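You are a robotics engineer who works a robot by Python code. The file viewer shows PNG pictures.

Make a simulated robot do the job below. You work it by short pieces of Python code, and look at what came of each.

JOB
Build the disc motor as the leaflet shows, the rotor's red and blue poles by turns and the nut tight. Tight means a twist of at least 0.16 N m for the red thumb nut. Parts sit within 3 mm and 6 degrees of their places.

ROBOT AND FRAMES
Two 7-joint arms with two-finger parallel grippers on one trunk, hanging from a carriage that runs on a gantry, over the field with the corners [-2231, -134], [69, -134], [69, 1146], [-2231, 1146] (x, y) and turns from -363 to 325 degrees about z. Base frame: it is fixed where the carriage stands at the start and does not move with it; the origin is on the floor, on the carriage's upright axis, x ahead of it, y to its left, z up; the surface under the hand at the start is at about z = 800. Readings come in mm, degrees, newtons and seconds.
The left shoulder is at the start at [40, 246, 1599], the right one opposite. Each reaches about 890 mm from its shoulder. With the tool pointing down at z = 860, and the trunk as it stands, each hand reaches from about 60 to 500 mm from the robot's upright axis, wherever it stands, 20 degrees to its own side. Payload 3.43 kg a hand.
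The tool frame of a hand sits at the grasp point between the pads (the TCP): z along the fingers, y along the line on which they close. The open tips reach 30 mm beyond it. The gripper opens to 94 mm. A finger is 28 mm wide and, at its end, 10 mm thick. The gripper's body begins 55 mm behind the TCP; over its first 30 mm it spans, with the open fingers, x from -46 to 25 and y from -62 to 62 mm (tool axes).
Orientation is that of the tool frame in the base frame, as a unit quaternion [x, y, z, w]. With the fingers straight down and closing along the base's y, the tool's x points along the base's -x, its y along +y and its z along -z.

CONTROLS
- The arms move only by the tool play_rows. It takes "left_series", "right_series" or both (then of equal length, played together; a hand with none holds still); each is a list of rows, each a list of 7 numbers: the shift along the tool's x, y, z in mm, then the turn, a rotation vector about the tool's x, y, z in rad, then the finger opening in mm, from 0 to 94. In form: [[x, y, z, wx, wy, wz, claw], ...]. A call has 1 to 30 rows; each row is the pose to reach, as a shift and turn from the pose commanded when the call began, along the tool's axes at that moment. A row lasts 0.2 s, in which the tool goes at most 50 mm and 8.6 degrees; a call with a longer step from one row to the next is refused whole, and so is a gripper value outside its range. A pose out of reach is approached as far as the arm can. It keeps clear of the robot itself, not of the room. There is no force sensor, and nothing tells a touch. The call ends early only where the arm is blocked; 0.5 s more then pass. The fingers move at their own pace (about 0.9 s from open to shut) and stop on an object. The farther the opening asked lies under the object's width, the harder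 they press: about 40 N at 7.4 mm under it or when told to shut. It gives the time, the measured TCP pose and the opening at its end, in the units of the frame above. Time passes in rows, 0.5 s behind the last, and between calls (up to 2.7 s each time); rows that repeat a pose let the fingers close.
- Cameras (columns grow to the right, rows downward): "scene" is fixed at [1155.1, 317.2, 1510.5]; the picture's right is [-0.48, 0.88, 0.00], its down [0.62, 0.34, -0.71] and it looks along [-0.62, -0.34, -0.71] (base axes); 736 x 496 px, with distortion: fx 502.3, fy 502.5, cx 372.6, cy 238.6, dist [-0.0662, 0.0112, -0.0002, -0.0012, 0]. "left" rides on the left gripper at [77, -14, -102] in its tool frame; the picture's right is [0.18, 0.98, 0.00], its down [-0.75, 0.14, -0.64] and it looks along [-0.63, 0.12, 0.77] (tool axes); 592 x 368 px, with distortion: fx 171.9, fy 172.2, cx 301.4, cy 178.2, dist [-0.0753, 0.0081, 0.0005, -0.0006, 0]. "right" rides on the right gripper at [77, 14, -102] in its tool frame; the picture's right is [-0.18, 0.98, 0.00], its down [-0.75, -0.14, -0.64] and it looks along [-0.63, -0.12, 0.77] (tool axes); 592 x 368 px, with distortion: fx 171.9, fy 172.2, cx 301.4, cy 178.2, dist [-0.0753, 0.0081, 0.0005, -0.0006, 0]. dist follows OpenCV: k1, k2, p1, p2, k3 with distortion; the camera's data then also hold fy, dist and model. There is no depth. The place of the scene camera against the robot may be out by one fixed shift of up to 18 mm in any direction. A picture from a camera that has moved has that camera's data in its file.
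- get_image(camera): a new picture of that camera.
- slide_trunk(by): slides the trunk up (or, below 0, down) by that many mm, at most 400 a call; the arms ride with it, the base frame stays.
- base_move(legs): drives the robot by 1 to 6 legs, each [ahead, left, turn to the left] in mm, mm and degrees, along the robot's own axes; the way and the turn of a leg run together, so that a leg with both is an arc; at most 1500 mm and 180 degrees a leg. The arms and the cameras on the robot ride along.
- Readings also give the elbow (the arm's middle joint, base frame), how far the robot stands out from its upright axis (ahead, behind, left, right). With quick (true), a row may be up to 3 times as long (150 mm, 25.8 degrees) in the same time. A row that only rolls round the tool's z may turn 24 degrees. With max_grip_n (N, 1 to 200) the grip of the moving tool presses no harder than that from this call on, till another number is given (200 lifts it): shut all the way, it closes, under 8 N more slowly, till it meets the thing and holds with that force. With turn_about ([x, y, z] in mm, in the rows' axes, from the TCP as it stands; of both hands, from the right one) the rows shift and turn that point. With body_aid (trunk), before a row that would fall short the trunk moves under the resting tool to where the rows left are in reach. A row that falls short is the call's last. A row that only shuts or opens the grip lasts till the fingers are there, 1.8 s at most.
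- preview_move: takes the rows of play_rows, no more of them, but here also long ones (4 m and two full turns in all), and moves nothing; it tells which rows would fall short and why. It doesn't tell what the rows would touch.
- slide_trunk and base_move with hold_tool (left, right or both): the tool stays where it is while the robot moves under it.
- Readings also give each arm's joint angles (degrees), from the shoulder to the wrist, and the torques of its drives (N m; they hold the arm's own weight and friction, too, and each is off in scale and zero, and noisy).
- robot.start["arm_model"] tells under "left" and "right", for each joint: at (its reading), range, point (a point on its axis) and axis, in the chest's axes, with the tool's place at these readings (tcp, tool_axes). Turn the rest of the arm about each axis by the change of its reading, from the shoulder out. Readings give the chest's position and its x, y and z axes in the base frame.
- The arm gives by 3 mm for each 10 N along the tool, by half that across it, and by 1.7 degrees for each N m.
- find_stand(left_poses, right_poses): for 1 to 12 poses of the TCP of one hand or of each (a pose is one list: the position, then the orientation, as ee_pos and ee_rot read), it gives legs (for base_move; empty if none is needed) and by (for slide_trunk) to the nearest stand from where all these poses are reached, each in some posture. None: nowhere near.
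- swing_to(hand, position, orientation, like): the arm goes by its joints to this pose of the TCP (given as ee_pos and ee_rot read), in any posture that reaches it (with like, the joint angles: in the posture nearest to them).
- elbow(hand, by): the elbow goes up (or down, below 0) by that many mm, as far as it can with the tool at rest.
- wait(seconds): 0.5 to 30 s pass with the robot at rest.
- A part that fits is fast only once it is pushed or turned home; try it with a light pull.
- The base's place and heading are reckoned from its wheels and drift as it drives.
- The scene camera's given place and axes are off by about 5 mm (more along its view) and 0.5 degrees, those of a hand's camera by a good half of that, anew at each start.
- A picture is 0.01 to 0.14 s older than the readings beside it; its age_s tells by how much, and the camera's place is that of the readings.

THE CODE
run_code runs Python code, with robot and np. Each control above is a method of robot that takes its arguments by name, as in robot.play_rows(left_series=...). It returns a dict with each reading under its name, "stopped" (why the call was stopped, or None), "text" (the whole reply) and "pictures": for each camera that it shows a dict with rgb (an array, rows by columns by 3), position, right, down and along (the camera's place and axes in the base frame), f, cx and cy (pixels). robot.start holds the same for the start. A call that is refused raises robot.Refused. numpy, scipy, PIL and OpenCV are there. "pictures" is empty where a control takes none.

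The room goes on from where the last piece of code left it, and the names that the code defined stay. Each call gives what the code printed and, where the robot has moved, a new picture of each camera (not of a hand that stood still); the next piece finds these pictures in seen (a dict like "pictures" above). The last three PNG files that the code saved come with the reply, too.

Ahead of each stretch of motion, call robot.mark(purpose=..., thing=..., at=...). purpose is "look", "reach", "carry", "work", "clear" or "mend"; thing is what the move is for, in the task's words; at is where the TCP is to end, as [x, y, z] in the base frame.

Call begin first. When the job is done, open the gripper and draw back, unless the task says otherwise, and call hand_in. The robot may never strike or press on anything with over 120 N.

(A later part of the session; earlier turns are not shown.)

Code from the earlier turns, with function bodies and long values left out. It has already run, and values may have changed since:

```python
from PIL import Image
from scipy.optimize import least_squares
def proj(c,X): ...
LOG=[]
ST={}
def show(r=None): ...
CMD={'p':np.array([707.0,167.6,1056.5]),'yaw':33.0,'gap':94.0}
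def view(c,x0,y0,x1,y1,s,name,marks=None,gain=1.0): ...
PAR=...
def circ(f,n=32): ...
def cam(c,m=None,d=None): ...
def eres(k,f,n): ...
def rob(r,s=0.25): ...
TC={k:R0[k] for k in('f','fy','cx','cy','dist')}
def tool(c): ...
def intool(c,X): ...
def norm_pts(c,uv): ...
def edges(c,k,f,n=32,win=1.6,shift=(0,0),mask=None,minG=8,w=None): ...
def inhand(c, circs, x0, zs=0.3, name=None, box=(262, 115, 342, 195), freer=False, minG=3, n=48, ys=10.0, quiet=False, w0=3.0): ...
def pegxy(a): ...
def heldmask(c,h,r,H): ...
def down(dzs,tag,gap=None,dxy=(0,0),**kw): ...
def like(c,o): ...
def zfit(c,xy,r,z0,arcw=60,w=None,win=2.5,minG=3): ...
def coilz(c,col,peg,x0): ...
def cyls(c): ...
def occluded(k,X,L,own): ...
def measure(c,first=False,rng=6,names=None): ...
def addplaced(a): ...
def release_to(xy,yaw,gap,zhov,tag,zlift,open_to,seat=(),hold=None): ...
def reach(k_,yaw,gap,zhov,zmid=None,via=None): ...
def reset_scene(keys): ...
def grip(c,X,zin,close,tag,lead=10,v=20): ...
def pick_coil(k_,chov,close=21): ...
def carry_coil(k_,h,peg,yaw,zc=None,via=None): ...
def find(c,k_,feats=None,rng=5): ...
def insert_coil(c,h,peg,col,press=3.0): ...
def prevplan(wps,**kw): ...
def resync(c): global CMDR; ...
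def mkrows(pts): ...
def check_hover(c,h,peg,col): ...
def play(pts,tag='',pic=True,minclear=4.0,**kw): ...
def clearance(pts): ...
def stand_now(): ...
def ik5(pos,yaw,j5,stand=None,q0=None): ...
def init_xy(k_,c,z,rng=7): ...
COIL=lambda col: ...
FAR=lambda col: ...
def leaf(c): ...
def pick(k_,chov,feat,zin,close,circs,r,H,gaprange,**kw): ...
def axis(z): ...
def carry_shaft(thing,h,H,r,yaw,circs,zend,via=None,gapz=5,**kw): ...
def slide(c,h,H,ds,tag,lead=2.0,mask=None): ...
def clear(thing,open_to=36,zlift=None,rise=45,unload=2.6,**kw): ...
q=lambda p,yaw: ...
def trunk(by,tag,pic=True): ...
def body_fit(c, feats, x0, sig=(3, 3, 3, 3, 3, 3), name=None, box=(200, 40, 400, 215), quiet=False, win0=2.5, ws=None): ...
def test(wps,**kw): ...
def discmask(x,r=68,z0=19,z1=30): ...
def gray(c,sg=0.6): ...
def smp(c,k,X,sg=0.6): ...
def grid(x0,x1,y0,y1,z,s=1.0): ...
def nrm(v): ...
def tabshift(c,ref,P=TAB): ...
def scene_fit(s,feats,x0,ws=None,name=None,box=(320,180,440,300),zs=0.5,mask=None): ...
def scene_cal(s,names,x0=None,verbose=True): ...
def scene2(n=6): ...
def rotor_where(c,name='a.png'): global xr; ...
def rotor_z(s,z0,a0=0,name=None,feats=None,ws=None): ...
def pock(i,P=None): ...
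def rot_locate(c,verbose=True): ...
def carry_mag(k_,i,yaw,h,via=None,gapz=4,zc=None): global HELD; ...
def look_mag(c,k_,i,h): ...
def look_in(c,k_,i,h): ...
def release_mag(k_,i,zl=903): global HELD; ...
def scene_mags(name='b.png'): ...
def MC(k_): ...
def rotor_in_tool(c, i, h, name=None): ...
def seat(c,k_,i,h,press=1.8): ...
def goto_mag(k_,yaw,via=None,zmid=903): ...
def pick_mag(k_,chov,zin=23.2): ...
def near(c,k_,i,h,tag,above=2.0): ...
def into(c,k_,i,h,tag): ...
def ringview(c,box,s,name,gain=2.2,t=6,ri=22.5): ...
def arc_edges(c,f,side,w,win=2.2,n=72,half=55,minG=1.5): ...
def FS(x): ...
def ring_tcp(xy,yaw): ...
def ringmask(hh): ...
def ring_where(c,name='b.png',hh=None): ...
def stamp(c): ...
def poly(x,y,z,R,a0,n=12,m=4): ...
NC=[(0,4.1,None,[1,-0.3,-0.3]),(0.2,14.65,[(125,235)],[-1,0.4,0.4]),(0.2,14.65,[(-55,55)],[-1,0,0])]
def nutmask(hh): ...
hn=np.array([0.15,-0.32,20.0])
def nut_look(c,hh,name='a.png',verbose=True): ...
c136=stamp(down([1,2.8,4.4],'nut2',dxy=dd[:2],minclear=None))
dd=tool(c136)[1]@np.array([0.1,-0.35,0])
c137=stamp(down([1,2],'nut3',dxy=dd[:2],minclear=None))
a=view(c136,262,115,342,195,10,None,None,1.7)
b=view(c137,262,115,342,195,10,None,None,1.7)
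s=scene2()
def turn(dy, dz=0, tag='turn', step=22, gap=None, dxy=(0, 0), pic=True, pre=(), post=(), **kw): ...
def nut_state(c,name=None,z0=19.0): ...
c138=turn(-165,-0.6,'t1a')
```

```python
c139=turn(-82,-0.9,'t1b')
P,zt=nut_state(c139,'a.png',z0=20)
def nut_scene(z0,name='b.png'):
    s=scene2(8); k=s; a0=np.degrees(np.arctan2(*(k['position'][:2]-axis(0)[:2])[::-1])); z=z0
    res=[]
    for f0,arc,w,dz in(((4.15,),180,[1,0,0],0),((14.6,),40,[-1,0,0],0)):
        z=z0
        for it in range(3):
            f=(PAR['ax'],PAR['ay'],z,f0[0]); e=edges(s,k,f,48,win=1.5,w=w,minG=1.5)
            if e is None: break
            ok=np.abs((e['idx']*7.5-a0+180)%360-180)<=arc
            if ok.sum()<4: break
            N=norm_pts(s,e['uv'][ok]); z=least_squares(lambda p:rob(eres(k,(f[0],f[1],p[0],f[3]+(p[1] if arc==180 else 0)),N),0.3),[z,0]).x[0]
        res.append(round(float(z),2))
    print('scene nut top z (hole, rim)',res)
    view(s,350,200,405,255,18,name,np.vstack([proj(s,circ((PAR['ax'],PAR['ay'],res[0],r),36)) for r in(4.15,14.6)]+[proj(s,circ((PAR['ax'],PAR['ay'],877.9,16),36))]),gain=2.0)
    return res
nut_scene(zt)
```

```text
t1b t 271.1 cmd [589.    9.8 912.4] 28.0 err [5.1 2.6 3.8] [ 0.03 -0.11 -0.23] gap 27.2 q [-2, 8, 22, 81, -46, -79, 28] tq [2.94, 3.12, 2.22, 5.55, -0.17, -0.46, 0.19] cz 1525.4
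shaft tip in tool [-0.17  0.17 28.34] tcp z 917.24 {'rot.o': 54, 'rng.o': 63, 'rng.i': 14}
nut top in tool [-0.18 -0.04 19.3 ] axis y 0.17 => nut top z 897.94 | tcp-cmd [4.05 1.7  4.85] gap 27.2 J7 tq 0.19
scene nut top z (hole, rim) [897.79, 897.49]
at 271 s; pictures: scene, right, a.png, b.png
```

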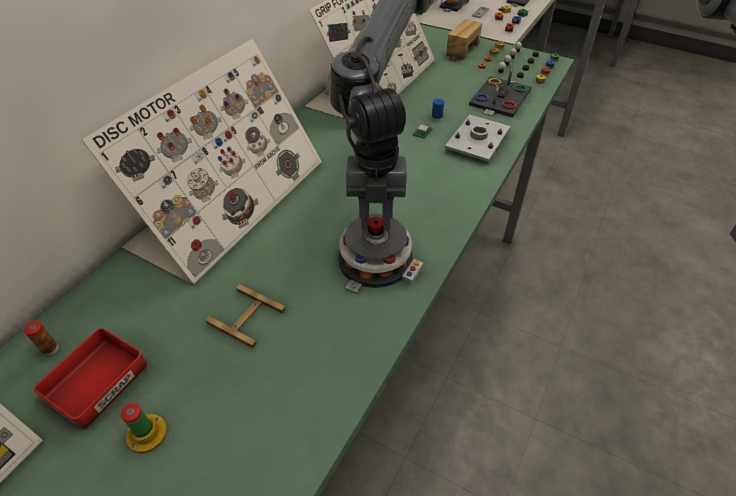

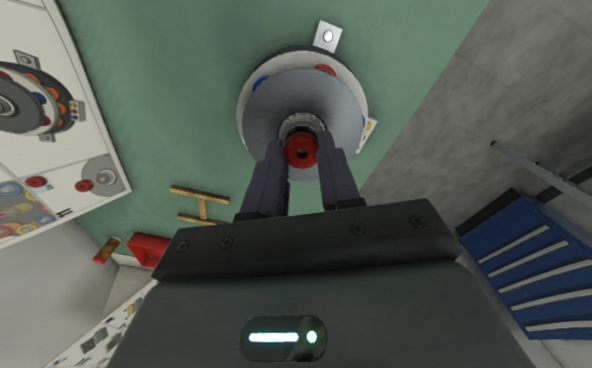

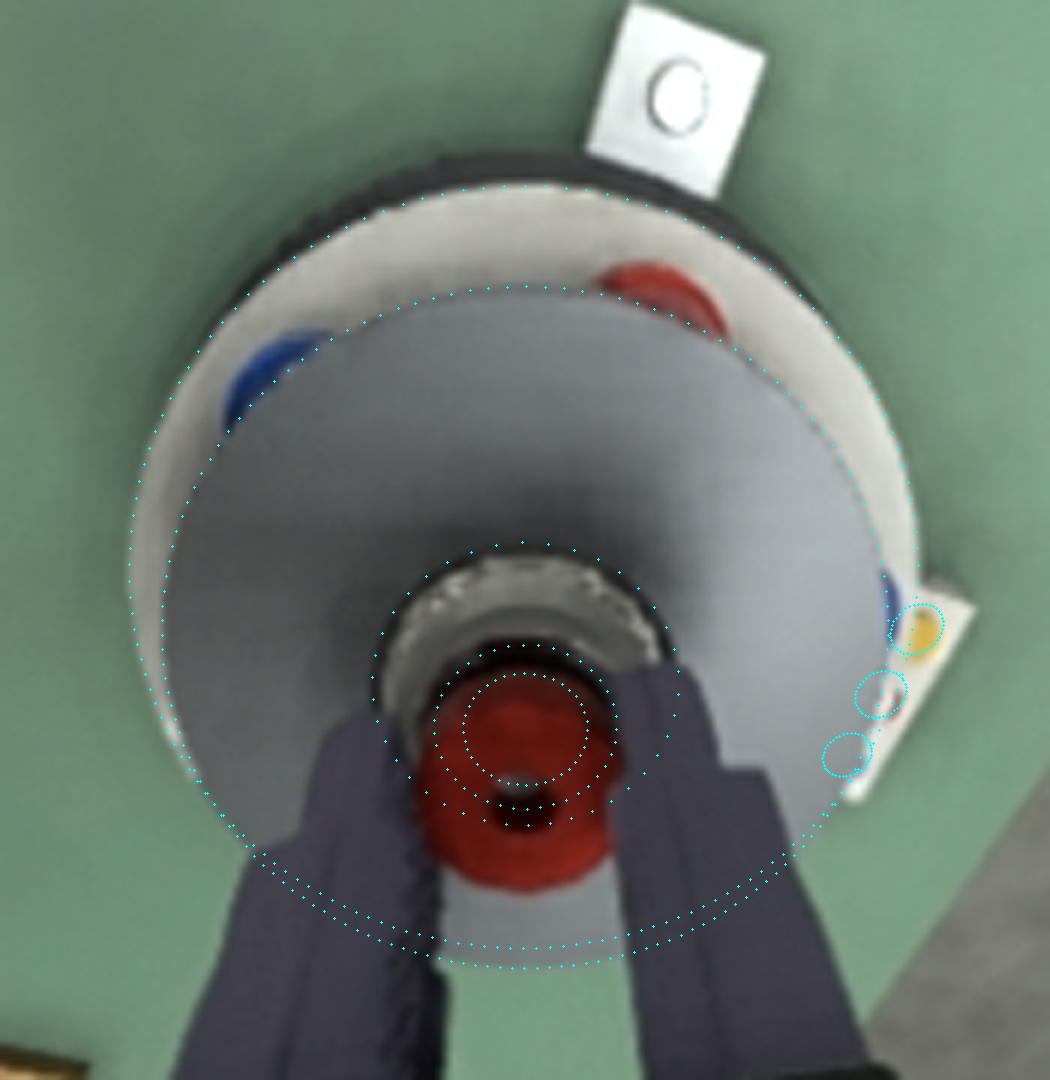

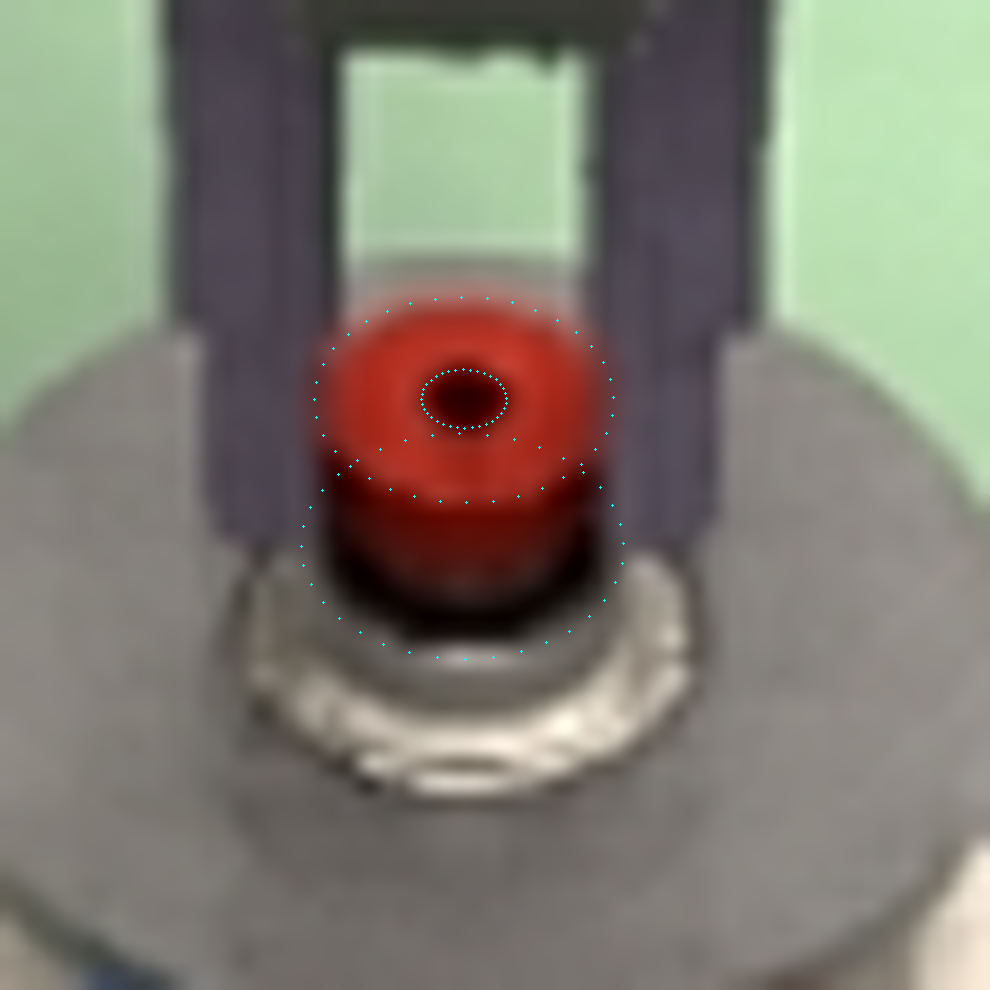

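```python
import re
def allow(): return [float(a) for a in re.search(r"right joints allow a turn about the tool's z of: \[(.*?)\]",ST['text']).group(1).split(',')]
print(allow()); show()
p=CMD['p']
for dy in (-83,-113,-143,-158):
    print(dy,robot.preview_move(right_series=mkrows([[p[0],p[1],p[2]-1,28+a,23.5] for a in np.linspace(0,dy,8)[1:]]))['text'][:200])
```

```text
[240.0, -270.0]
t 271.1 tcp [594.1  12.4 916.2] yaw/tilt [27.77 -0.11  0.03] gap 27.2 q [-1.9, 7.9, 22.5, 81.1, -46.1, -78.8, 28.4] tq [2.94, 3.12, 2.22, 5.55, -0.17, -0.46, 0.19] elbow [279.1, -96.6, 1191.0] chest [62.2, 131.0, 1525.4]
-83 every row is in reach
-113 every row is in reach
-143 every row is in reach
-158 every row is in reach
at 271 s; pictures: scene
```

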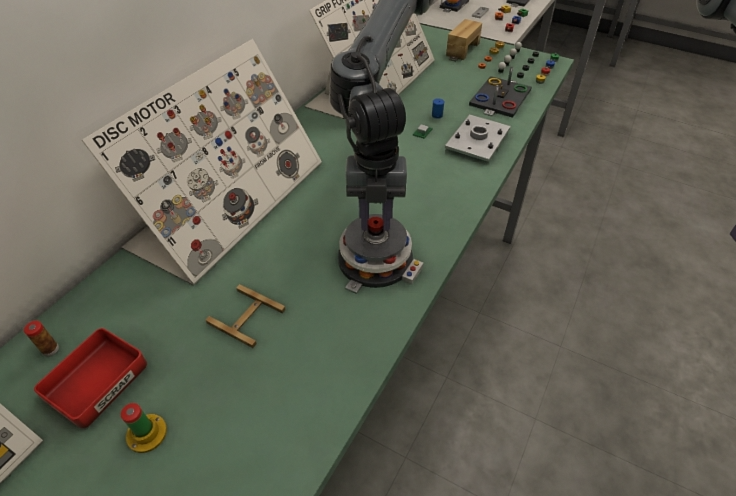

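```python
c140=turn(-113,-0.8,'t1c')
P,zt=nut_state(c140,None,z0=19.3)
p=CMD['p'].copy()
c141=turn(113,0,'back1',gap=38,pre=[[*p,CMD['yaw'],38]])
P,zt=nut_state(c141,'a.png',z0=19.3); nut_scene(zt)
```

```text
t1c t 272.8 cmd [589.    9.8 911.6] -85.0 err [5.9 1.8 4.3] [-0.16 -0.01 -0.54] gap 27.2 q [-2, -2, 22, 85, 12, -82, 85] tq [4.9, 0.74, -0.61, 5.55, -0.04, -0.43, 0.21] cz 1525.4
shaft tip in tool [ 0.09 -0.32 28.13] tcp z 917.03 {'ty': 20, 'tr': 20, 'tb': 18, 'rot.o': 52, 'rng.o': 62, 'rng.i': 15, 'b2.a': 7}
nut top in tool [ 0.09 -0.18 18.77] axis y -0.33 => nut top z 898.27 | tcp-cmd [4.49 1.91 5.44] gap 27.2 J7 tq 0.21
back1 t 275.3 cmd [589.    9.8 911.6] 28.0 err [4.6 2.4 4.5] [-0.22 -0.06  0.24] gap 38.4 q [-2, 8, 22, 81, -45, -79, 27] tq [7.18, 3.53, 1.29, 6.29, 0.09, 0.11, 0.24] cz 1525.8
shaft tip in tool [-1.67 -1.42 27.29] tcp z 916.18 {'ty': 10, 'rot.o': 53, 'rng.o': 61, 'rng.i': 14}
nut top in tool [-1.65 -1.59 18.77] axis y -1.47 => nut top z 897.42 | tcp-cmd [1.99 2.55 4.59] gap 38.4 J7 tq 0.24
scene nut top z (hole, rim) [897.08, 897.38]
at 275 s; pictures: scene, right, a.png, b.png
```

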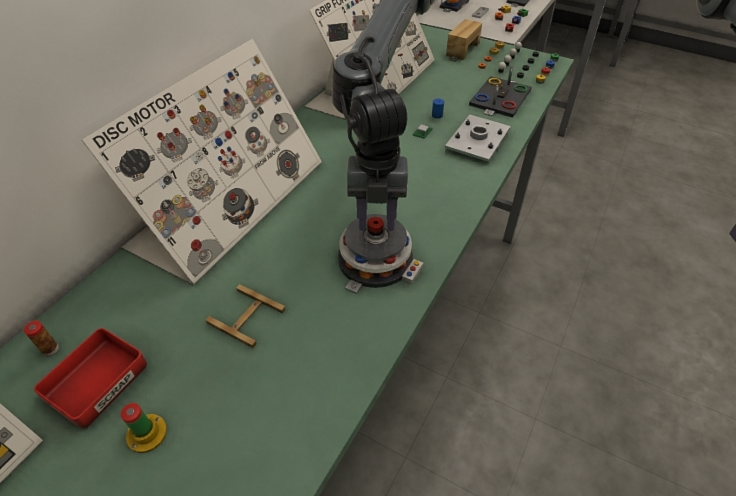

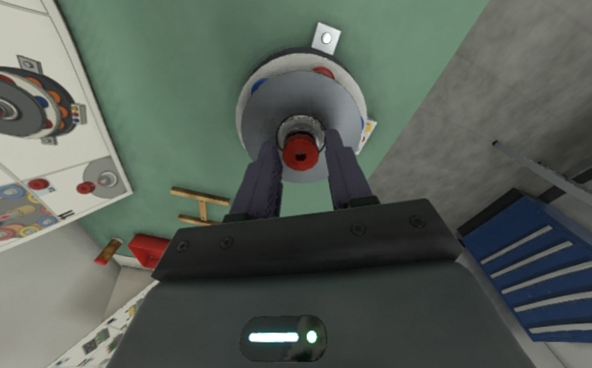

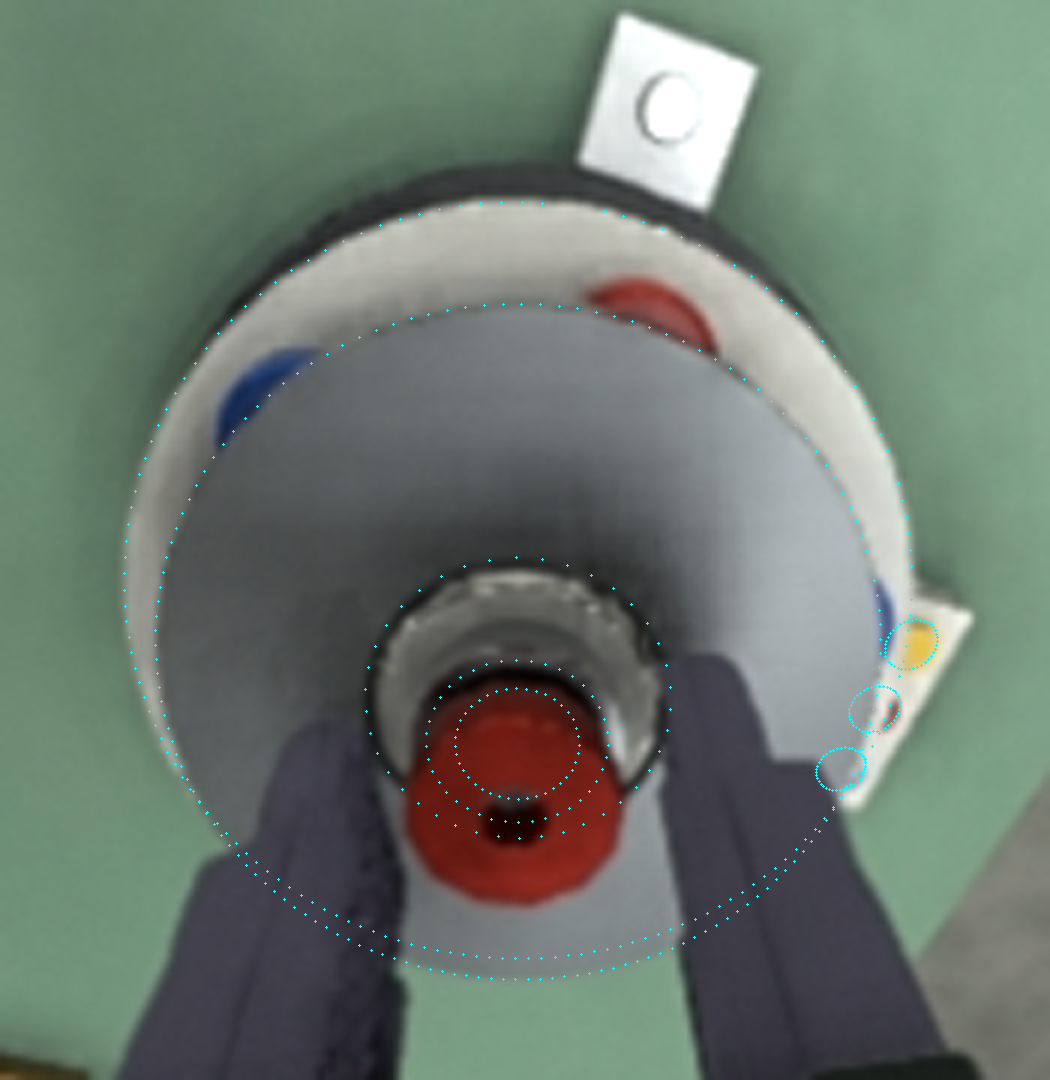

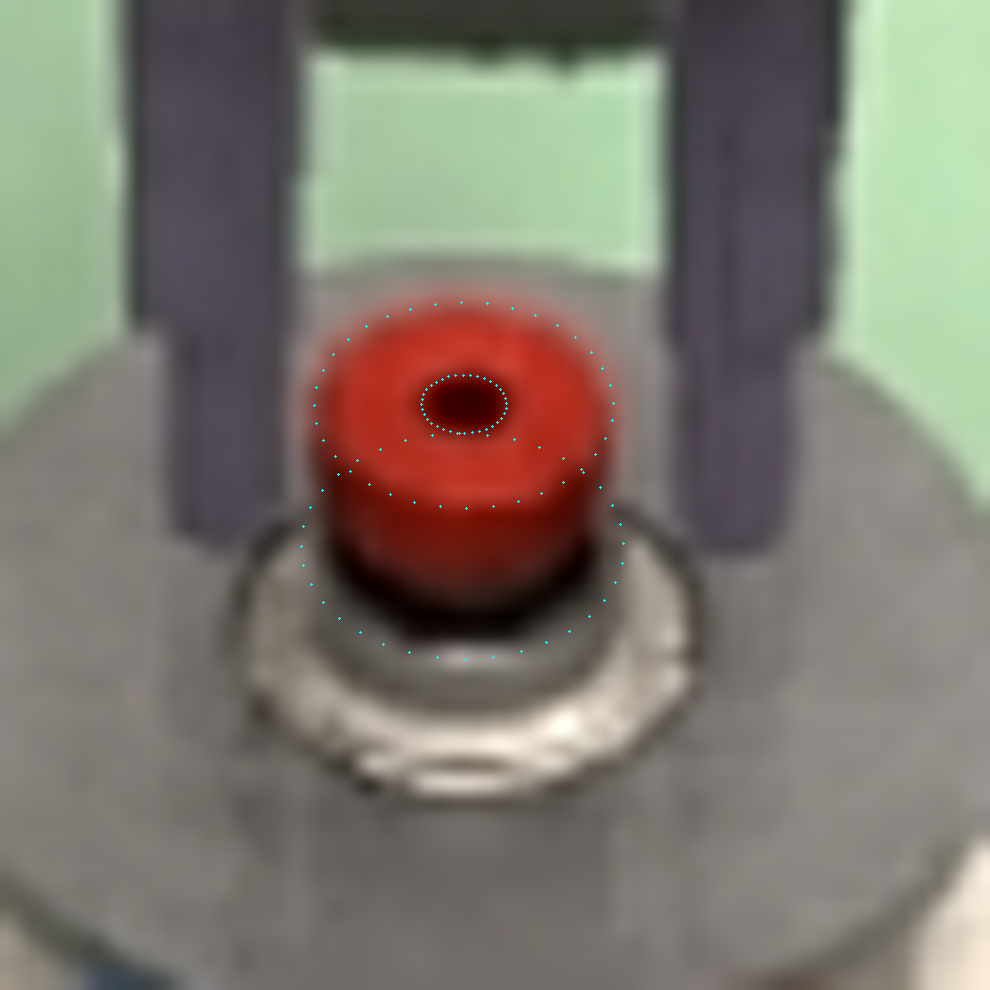

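```python
c142=turn(275-28,0,'back1b')
P,zt=nut_state(c142,None,z0=19.0); print(allow())
p=CMD['p']
for dy in (-390,-420,-450):
    print(dy,robot.preview_move(right_series=mkrows([[p[0],p[1],p[2]-1,275+a,23.5] for a in np.linspace(0,dy,22)[1:]]))['text'][:200])
```

```text
back1b t 278.4 cmd [589.    9.8 911.6] 275.0 err [3.3 2.2 3.4] [0.4  0.1  0.11] gap 38.4 q [18, 49, -45, 78, -60, -33, -151] tq [9.25, 8.78, 6.15, 3.81, -0.01, 0.09, 0.28] cz 1524.6
shaft tip in tool [-0.82  1.11 26.57] tcp z 915.47 {'ty': 18, 'tr': 20, 'tb': 20, 'rot.o': 52, 'rng.o': 63, 'rng.i': 14}
nut top in tool [-0.77  1.36 17.47] axis y 1.1 => nut top z 898.0 | tcp-cmd [3.01 2.54 3.88] gap 38.4 J7 tq 0.28
[360.0, -30.0]
-390 every row is in reach
Traceback (most recent call last):
  File "code168", line 6, in <module>
    print(dy,robot.preview_move(right_series=mkrows([[p[0],p[1],p[2]-1,275+a,23.5] for a in np.linspace(0,dy,22)[1:]]))['text'][:200])
             ~~~~~~~~~~~~~~~~~~^^^^^^^^^^^^^^^^^^^^^^^^^^^^^^^^^^^^^^^^^^^^^^^^^^^^^^^^^^^^^^^^^^^^^^^^^^^^^^^^^^^^^^^^
Refused: 7.3303828583761845 is not a number from -6.98132 to 6.98132
at 278 s; pictures: scene, right
```

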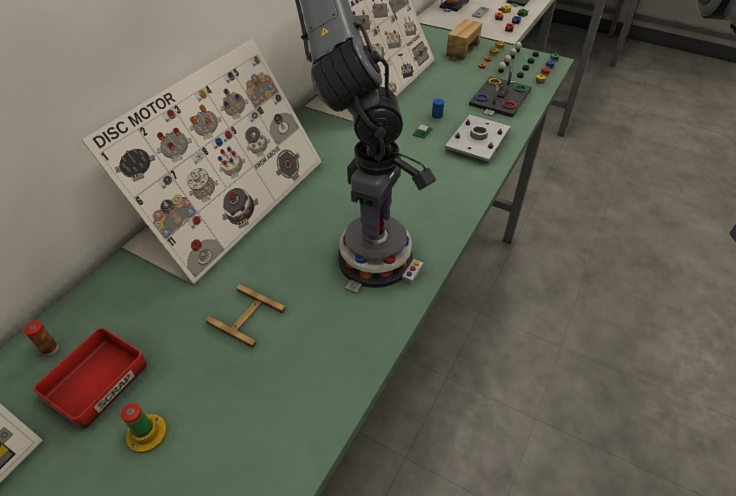

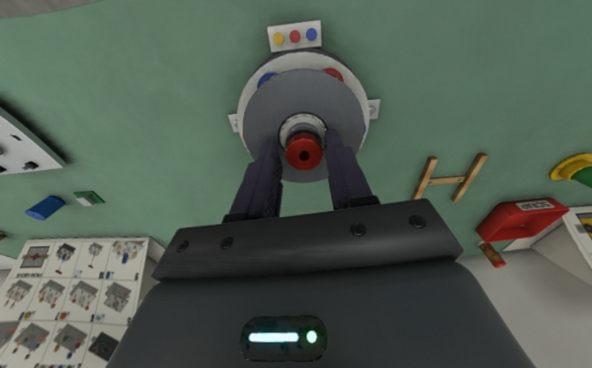

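```python
PITCH=1.25
def stroke(c,P,dy,tag,close=23.5,zin=19.3,ztop=None,**kw):
    A=intool(c,axis(897)); dd=tool(c)[1]@np.array([A[0],A[1]+0.25,0]); dz=zin-(P[2] if ztop is None else tool(c)[0][2]-ztop)
    g=CMD['p']+[dd[0]*0.8,dd[1]*0.8,dz*0.8]; print('centre',(g-CMD['p']).round(2)); y=CMD['yaw']
    n=int(np.ceil(abs(dy)/22.5)); w=np.r_[0.5,np.ones(n-1),0.5]; t=np.cumsum(w)/w.sum()
    pts=[[*g,y,CMD['gap']],[*g,y,close]]+[[g[0],g[1],g[2]+PITCH*dy*a/360,y+dy*a,close] for a in t]
    return stamp(play(pts,tag,minclear=None,**kw))
c143=stroke(c142,P,-390,'t2',ztop=897.2)
P,zt=nut_state(c143,'a.png',z0=19.0)
```

```text
centre [ 1.14 -0.53  0.82]
t2 t 283.4 cmd [590.2   9.3 911.1] -115.0 err [4.1 2.5 3.3] [ 0.19  0.12 -0.32] gap 27.0 q [0, -4, 22, 84, 23, -82, 103] tq [6.27, 3.0, -0.09, 6.91, 0.38, 0.02, 0.3] cz 1525.0
shaft tip in tool [-1.26 -0.55 26.18] tcp z 915.08 {'ty': 20, 'tr': 20, 'tb': 20, 'rot.o': 55, 'rng.o': 60, 'rng.i': 14}
nut top in tool [-1.22 -0.06 18.57] axis y -0.61 => nut top z 896.5 | tcp-cmd [4.13 3.23 4.02] gap 27.0 J7 tq 0.3
at 283 s; pictures: scene, right, a.png
```

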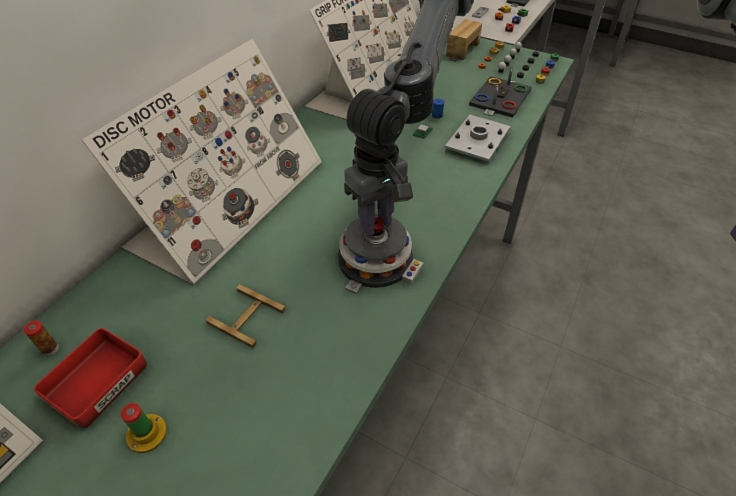

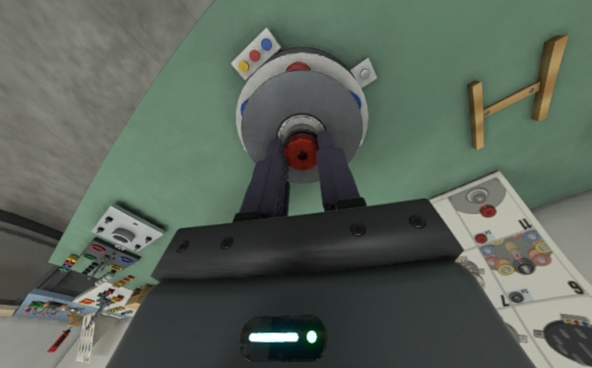

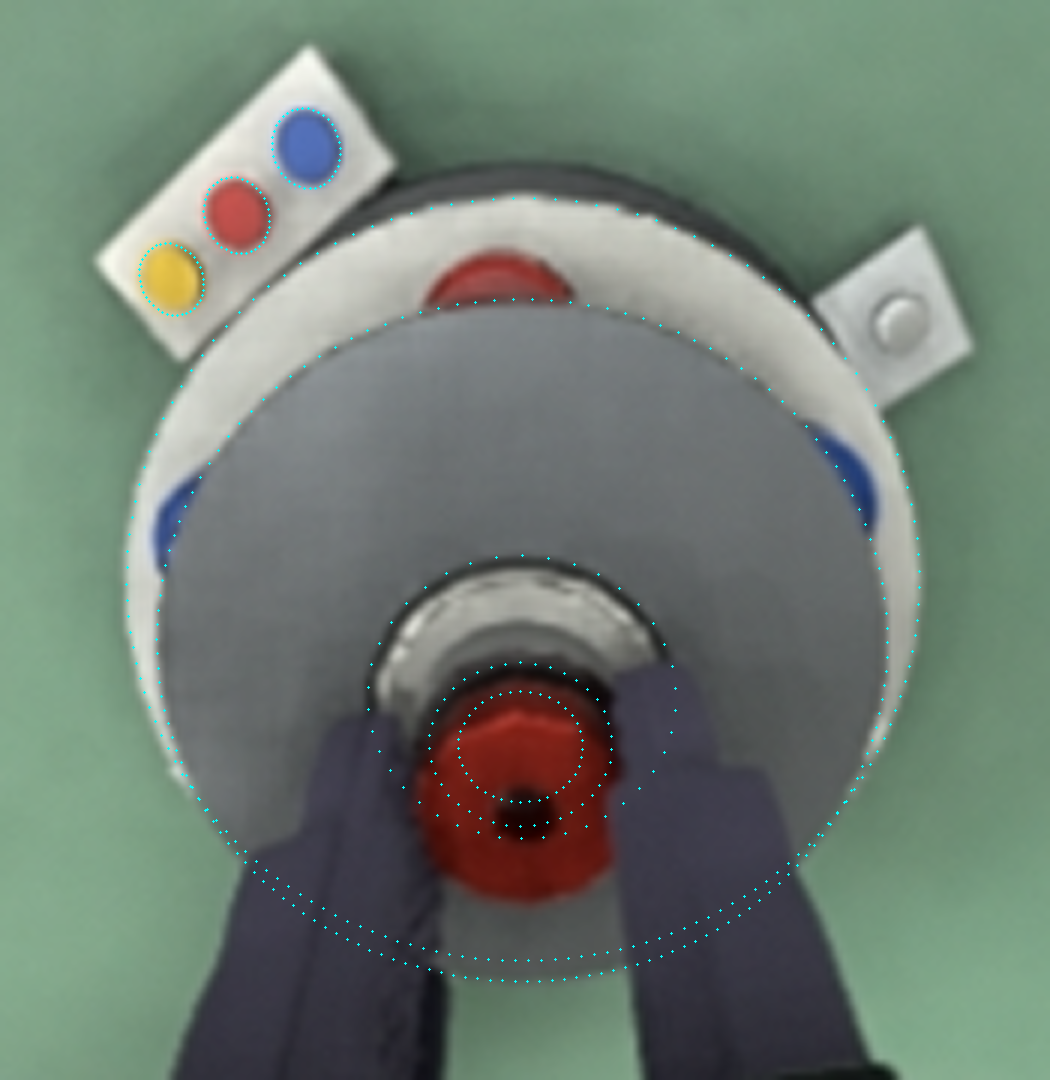

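```python
p=CMD['p'].copy()
robot.mark(purpose='work',thing='red thumb nut',at=[float(v) for v in p])
c=turn(+390,0,'back',gap=38,pre=[[*p,CMD['yaw'],38]])
P,zt=nut_state(c,'a.png',z0=19)
print(c['q'],c['tq'])
```

```text
back t 288.1 cmd [590.2   9.3 911.1] 275.0 err [3.8 2.4 5. ] [ 0.25 -0.07  0.11] gap 37.9 q [18, 49, -45, 77, -60, -33, -151] tq [9.19, 8.65, 6.18, 3.29, -0.04, 0.1, 0.24] cz 1526.0
shaft tip in tool [-0.19 -1.44 26.73] tcp z 915.63 {'ty': 20, 'tr': 20, 'tb': 20, 'rot.o': 53, 'rng.o': 61, 'rng.i': 14}
nut top in tool [-0.14 -1.25 18.83] axis y -1.42 => nut top z 896.8 | tcp-cmd [4.4  2.68 4.57] gap 37.9 J7 tq 0.24
[18.3, 48.7, -44.7, 77.0, -60.3, -33.2, -151.3] [9.19, 8.65, 6.18, 3.29, -0.04, 0.1, 0.24]
at 288 s; pictures: scene, right, a.png
```

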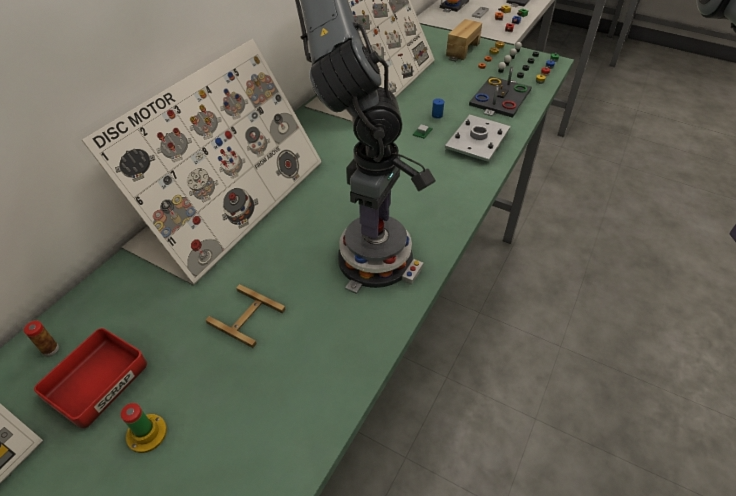

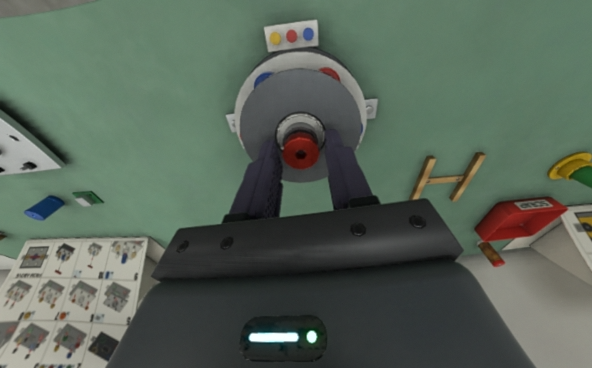

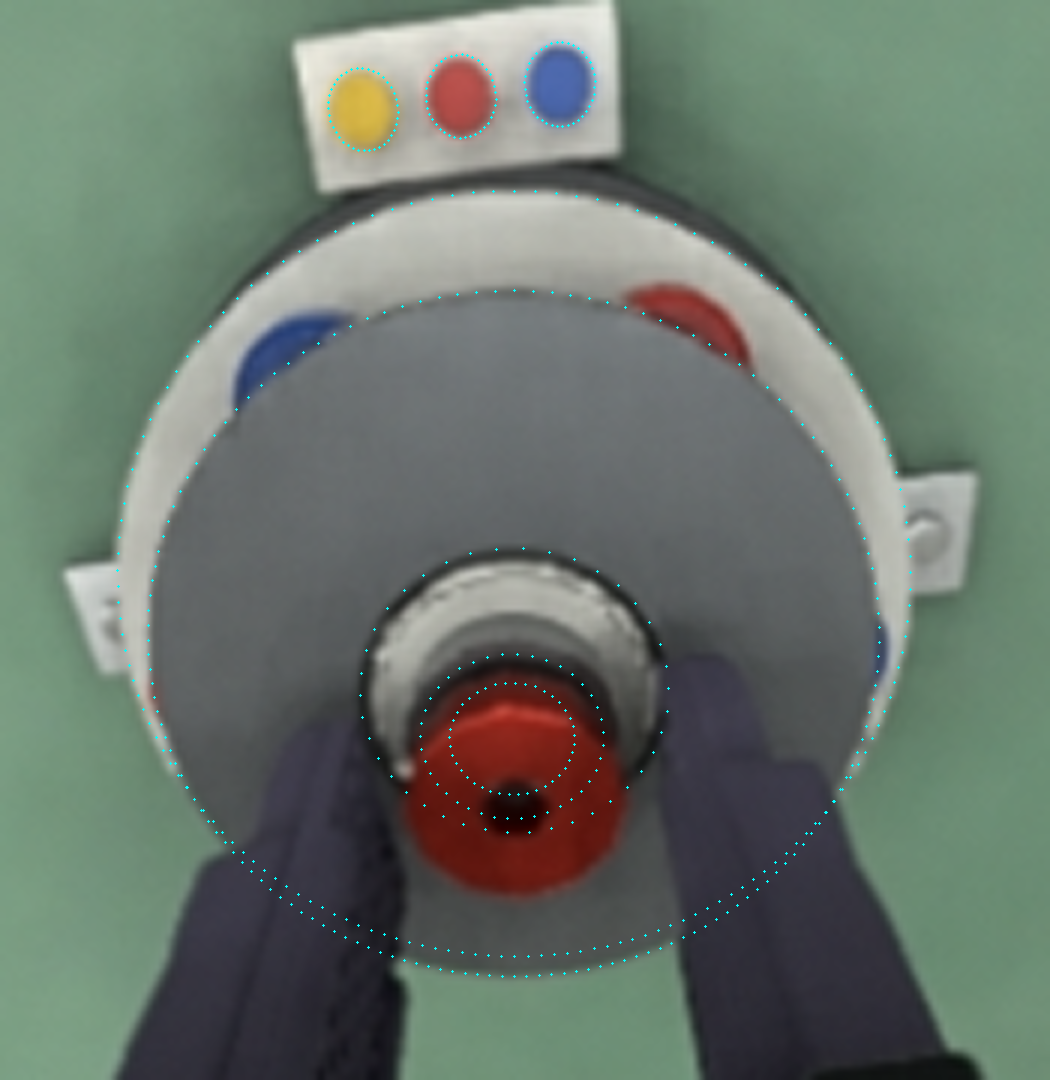

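```python
c=stroke(c,P,-390,'stroke3',close=23.5,zin=19.3,ztop=896.1)
P,zt=nut_state(c,'a.png',z0=19)
print(c['q'],c['tq'])
```

```text
centre [-0.92 -0.2  -0.19]
stroke3 t 293.0 cmd [589.2   9.1 909.5] -115.0 err [3.8 2.4 4.6] [ 0.06 -0.1  -0.16] gap 28.7 q [0, -4, 22, 84, 23, -81, 104] tq [5.19, -0.33, -0.01, 5.29, 0.18, -0.55, 0.26] cz 1525.7
shaft tip in tool [-0.29 -0.5  25.73] tcp z 914.64 {'ty': 19, 'tr': 20, 'tb': 20, 'rot.o': 54, 'rng.o': 61, 'rng.i': 15}
nut top in tool [-0.25 -0.15 19.48] axis y -0.48 => nut top z 895.16 | tcp-cmd [4.42 2.67 5.12] gap 28.7 J7 tq 0.26
[-0.3, -3.7, 21.9, 83.7, 22.6, -81.2, 103.9] [5.19, -0.33, -0.01, 5.29, 0.18, -0.55, 0.26]
at 293 s; pictures: scene, right, a.png
```

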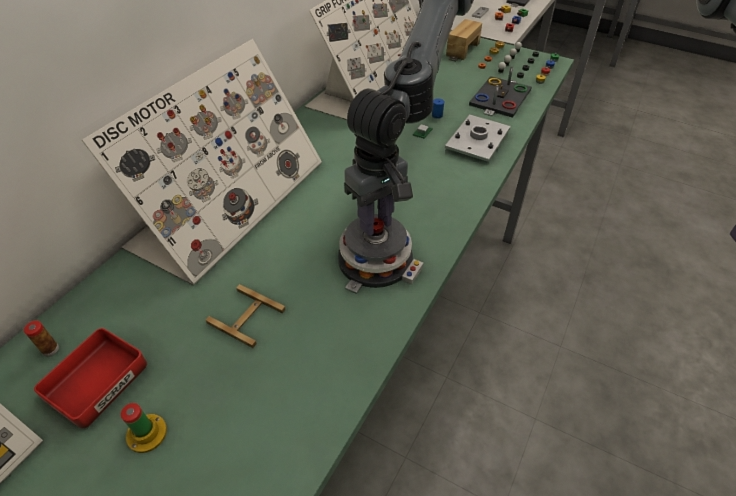

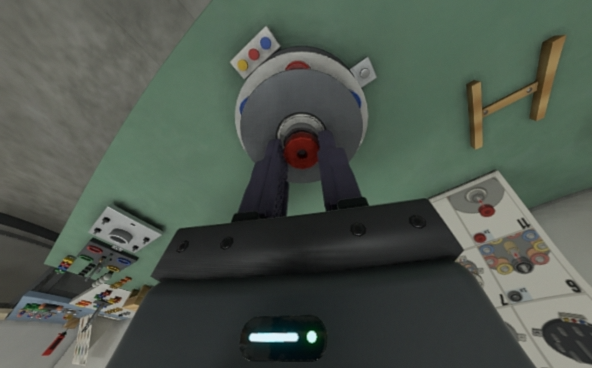

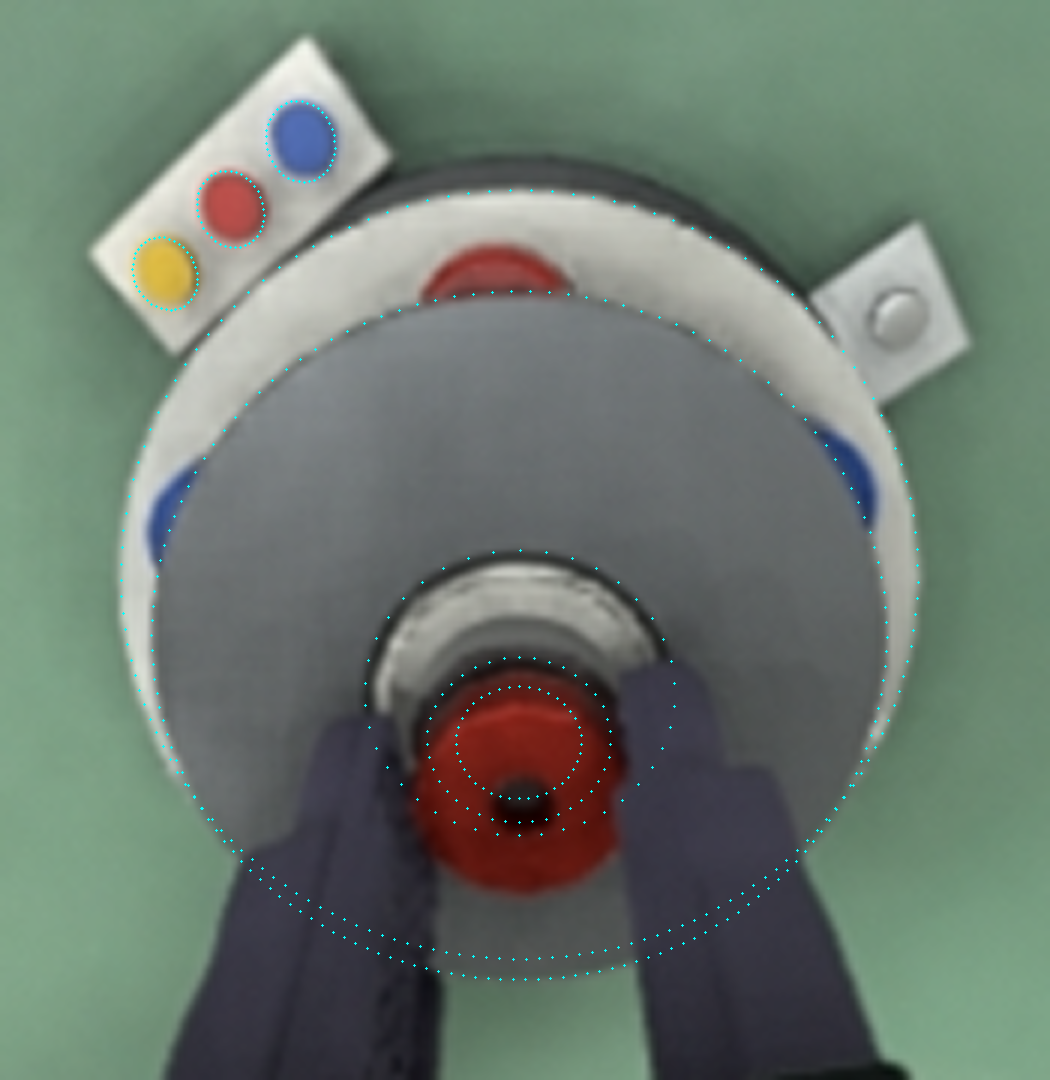

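```python
ims=[]
for k in LOG[-6:]:
    print(k['tag'],k['cyaw'],k['gap'],k['tq'][6],k['q'][6])
    im=view(k,274,122,330,178,10,None,gain=1.8)
    ims.append(im)
Image.fromarray(np.vstack([np.hstack(ims[:3]),np.hstack(ims[3:])])).save('a.png')
```

```text
t1c -85.0 27.2 0.21 85.1
back1 28.0 38.4 0.24 27.0
back1b 275.0 38.4 0.28 -150.7
t2 -115.0 27.0 0.3 103.2
back 275.0 37.9 0.24 -151.3
stroke3 -115.0 28.7 0.26 103.9
at 293 s; pictures: a.png
```

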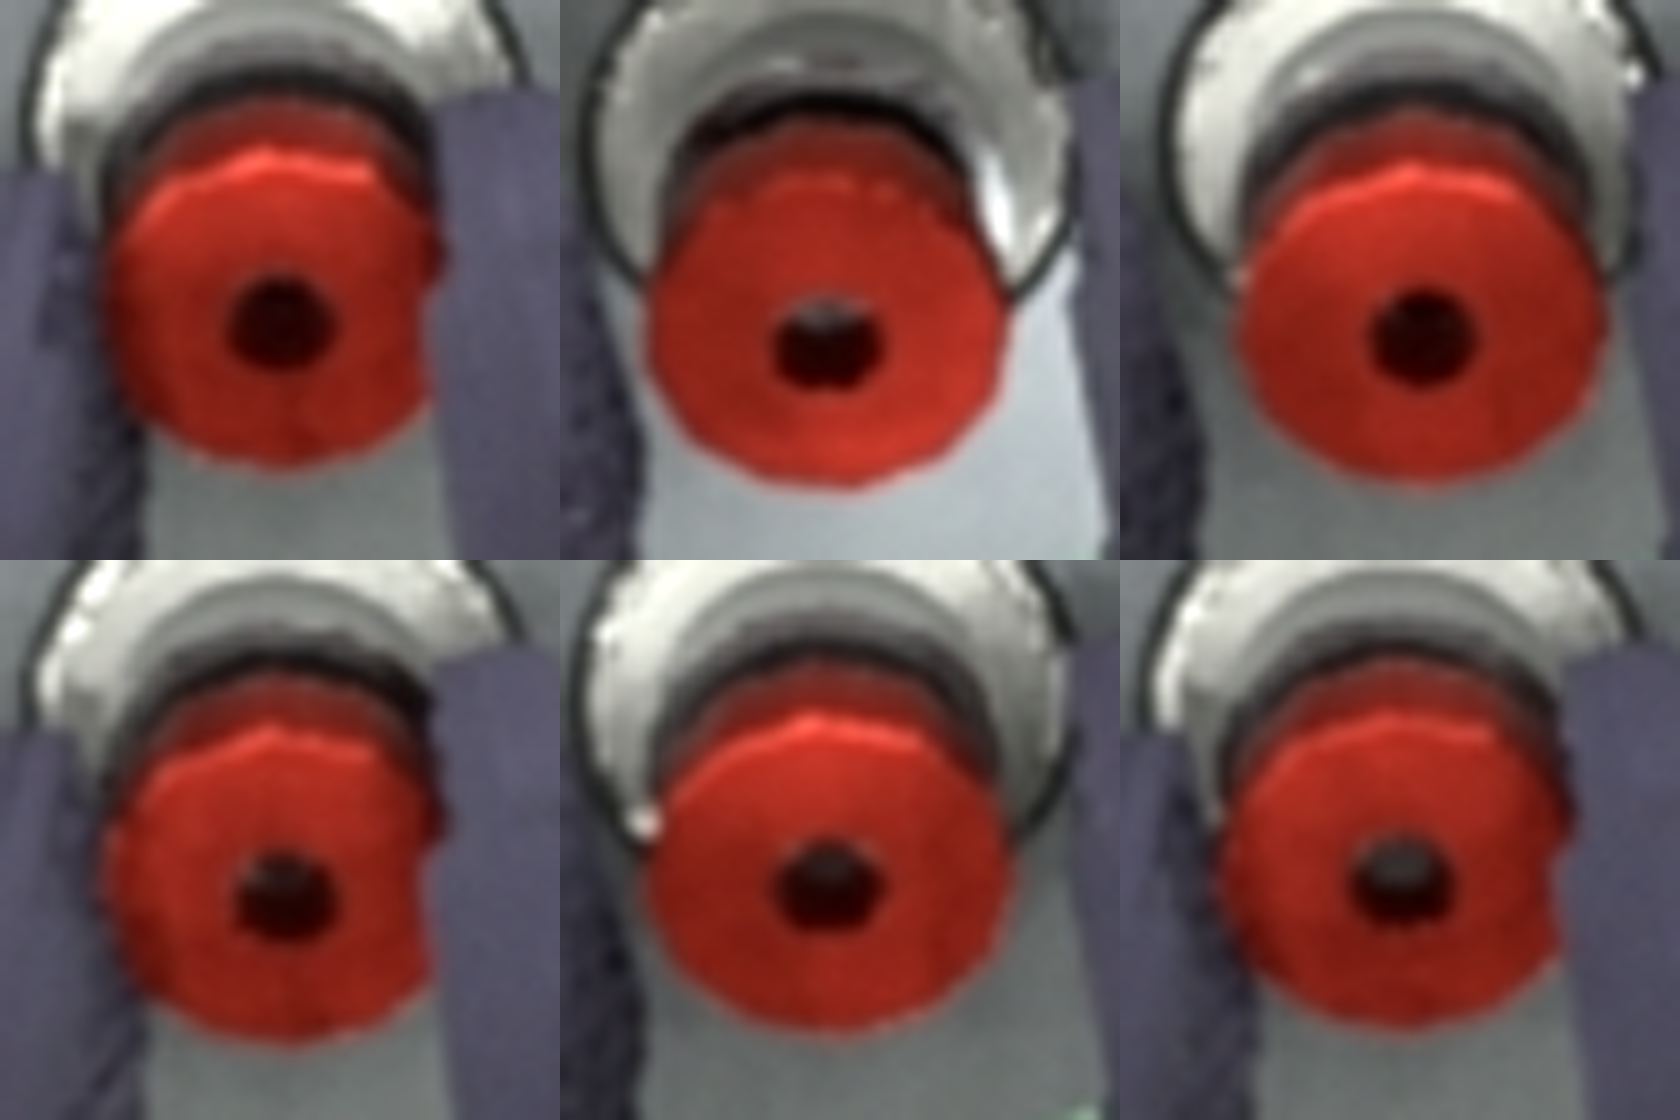

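```python
nut_scene(894.7)
s=scene2(12); view(s,355,205,400,250,22,'a.png',None,gain=2.5)
```

```text
scene nut top z (hole, rim) [894.28, 894.14]
at 293 s; pictures: b.png, a.png
```

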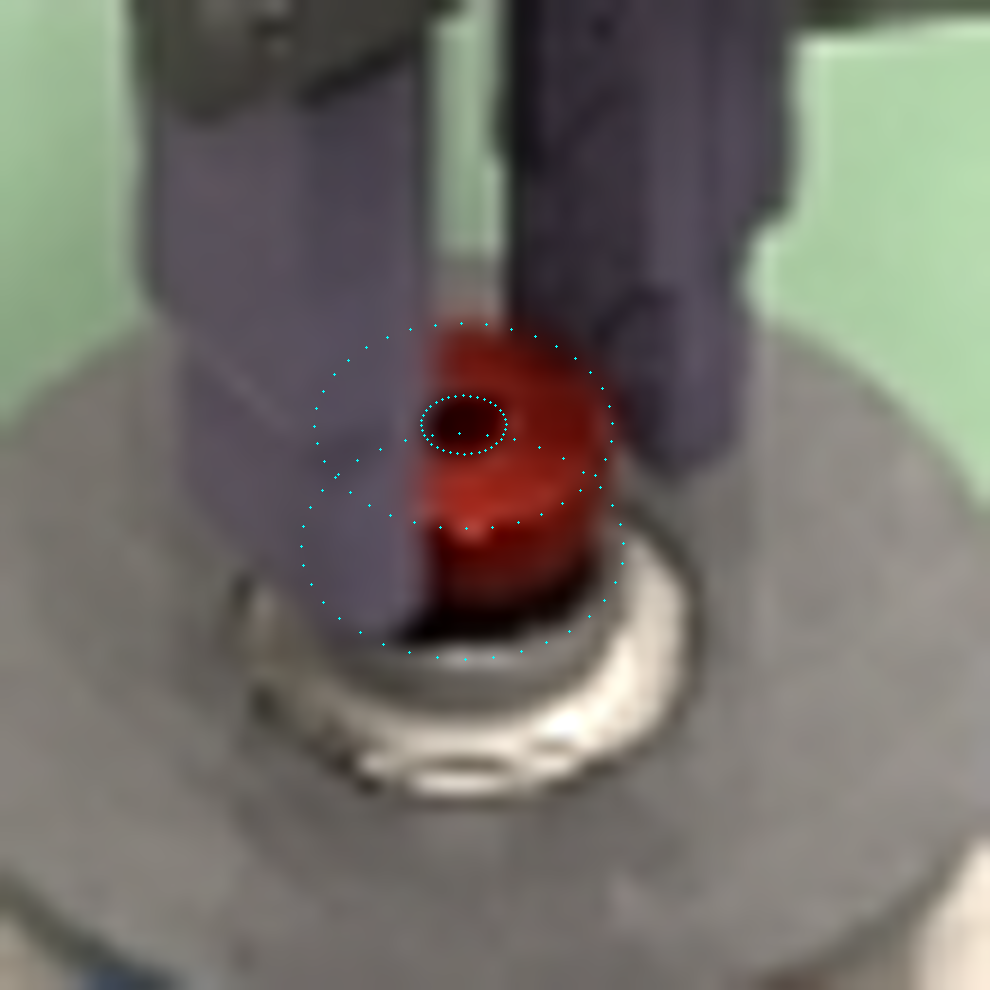

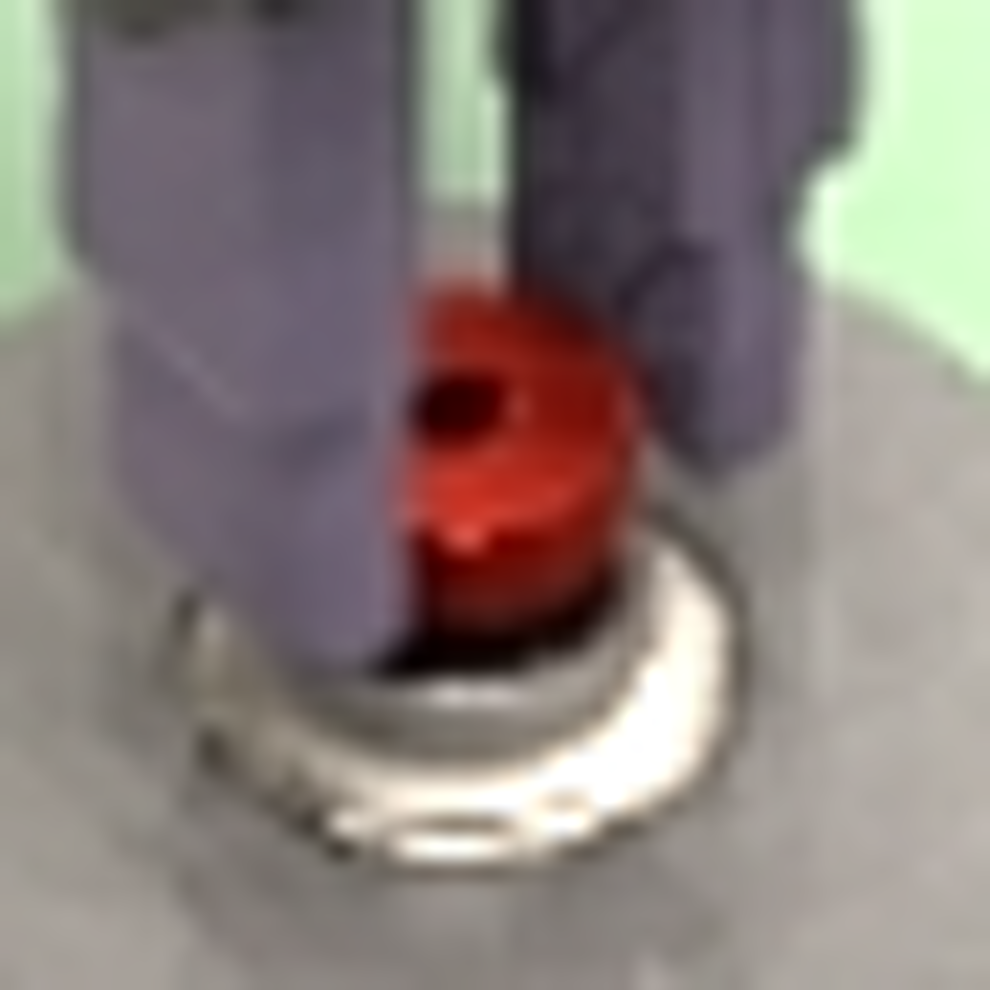

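```python
p=CMD['p'].copy()
c=turn(+390,0,'back4',gap=38,pre=[[*p,CMD['yaw'],38]])
P,zt=nut_state(c,None,z0=19)
ims=[view(k,274,122,330,178,10,None,gain=1.8) for k in LOG[-3:]]
Image.fromarray(np.hstack(ims)).save('a.png')
```

```text
back4 t 297.9 cmd [589.2   9.1 909.5] 275.0 err [3.3 2.3 4.1] [ 0.08 -0.08  0.27] gap 37.6 q [20, 49, -47, 77, -59, -32, -150] tq [8.89, 9.48, 6.62, 3.17, -0.11, 0.2, 0.24] cz 1525.7
shaft tip in tool [-0.44  0.72 24.34] tcp z 913.24 {'ty': 19, 'tr': 20, 'tb': 20, 'rot.o': 52, 'rng.o': 63, 'rng.i': 14}
nut top in tool [-0.41  0.91 17.9 ] axis y 0.74 => nut top z 895.35 | tcp-cmd [3.15 2.98 3.72] gap 37.6 J7 tq 0.24
at 298 s; pictures: scene, right, a.png
```

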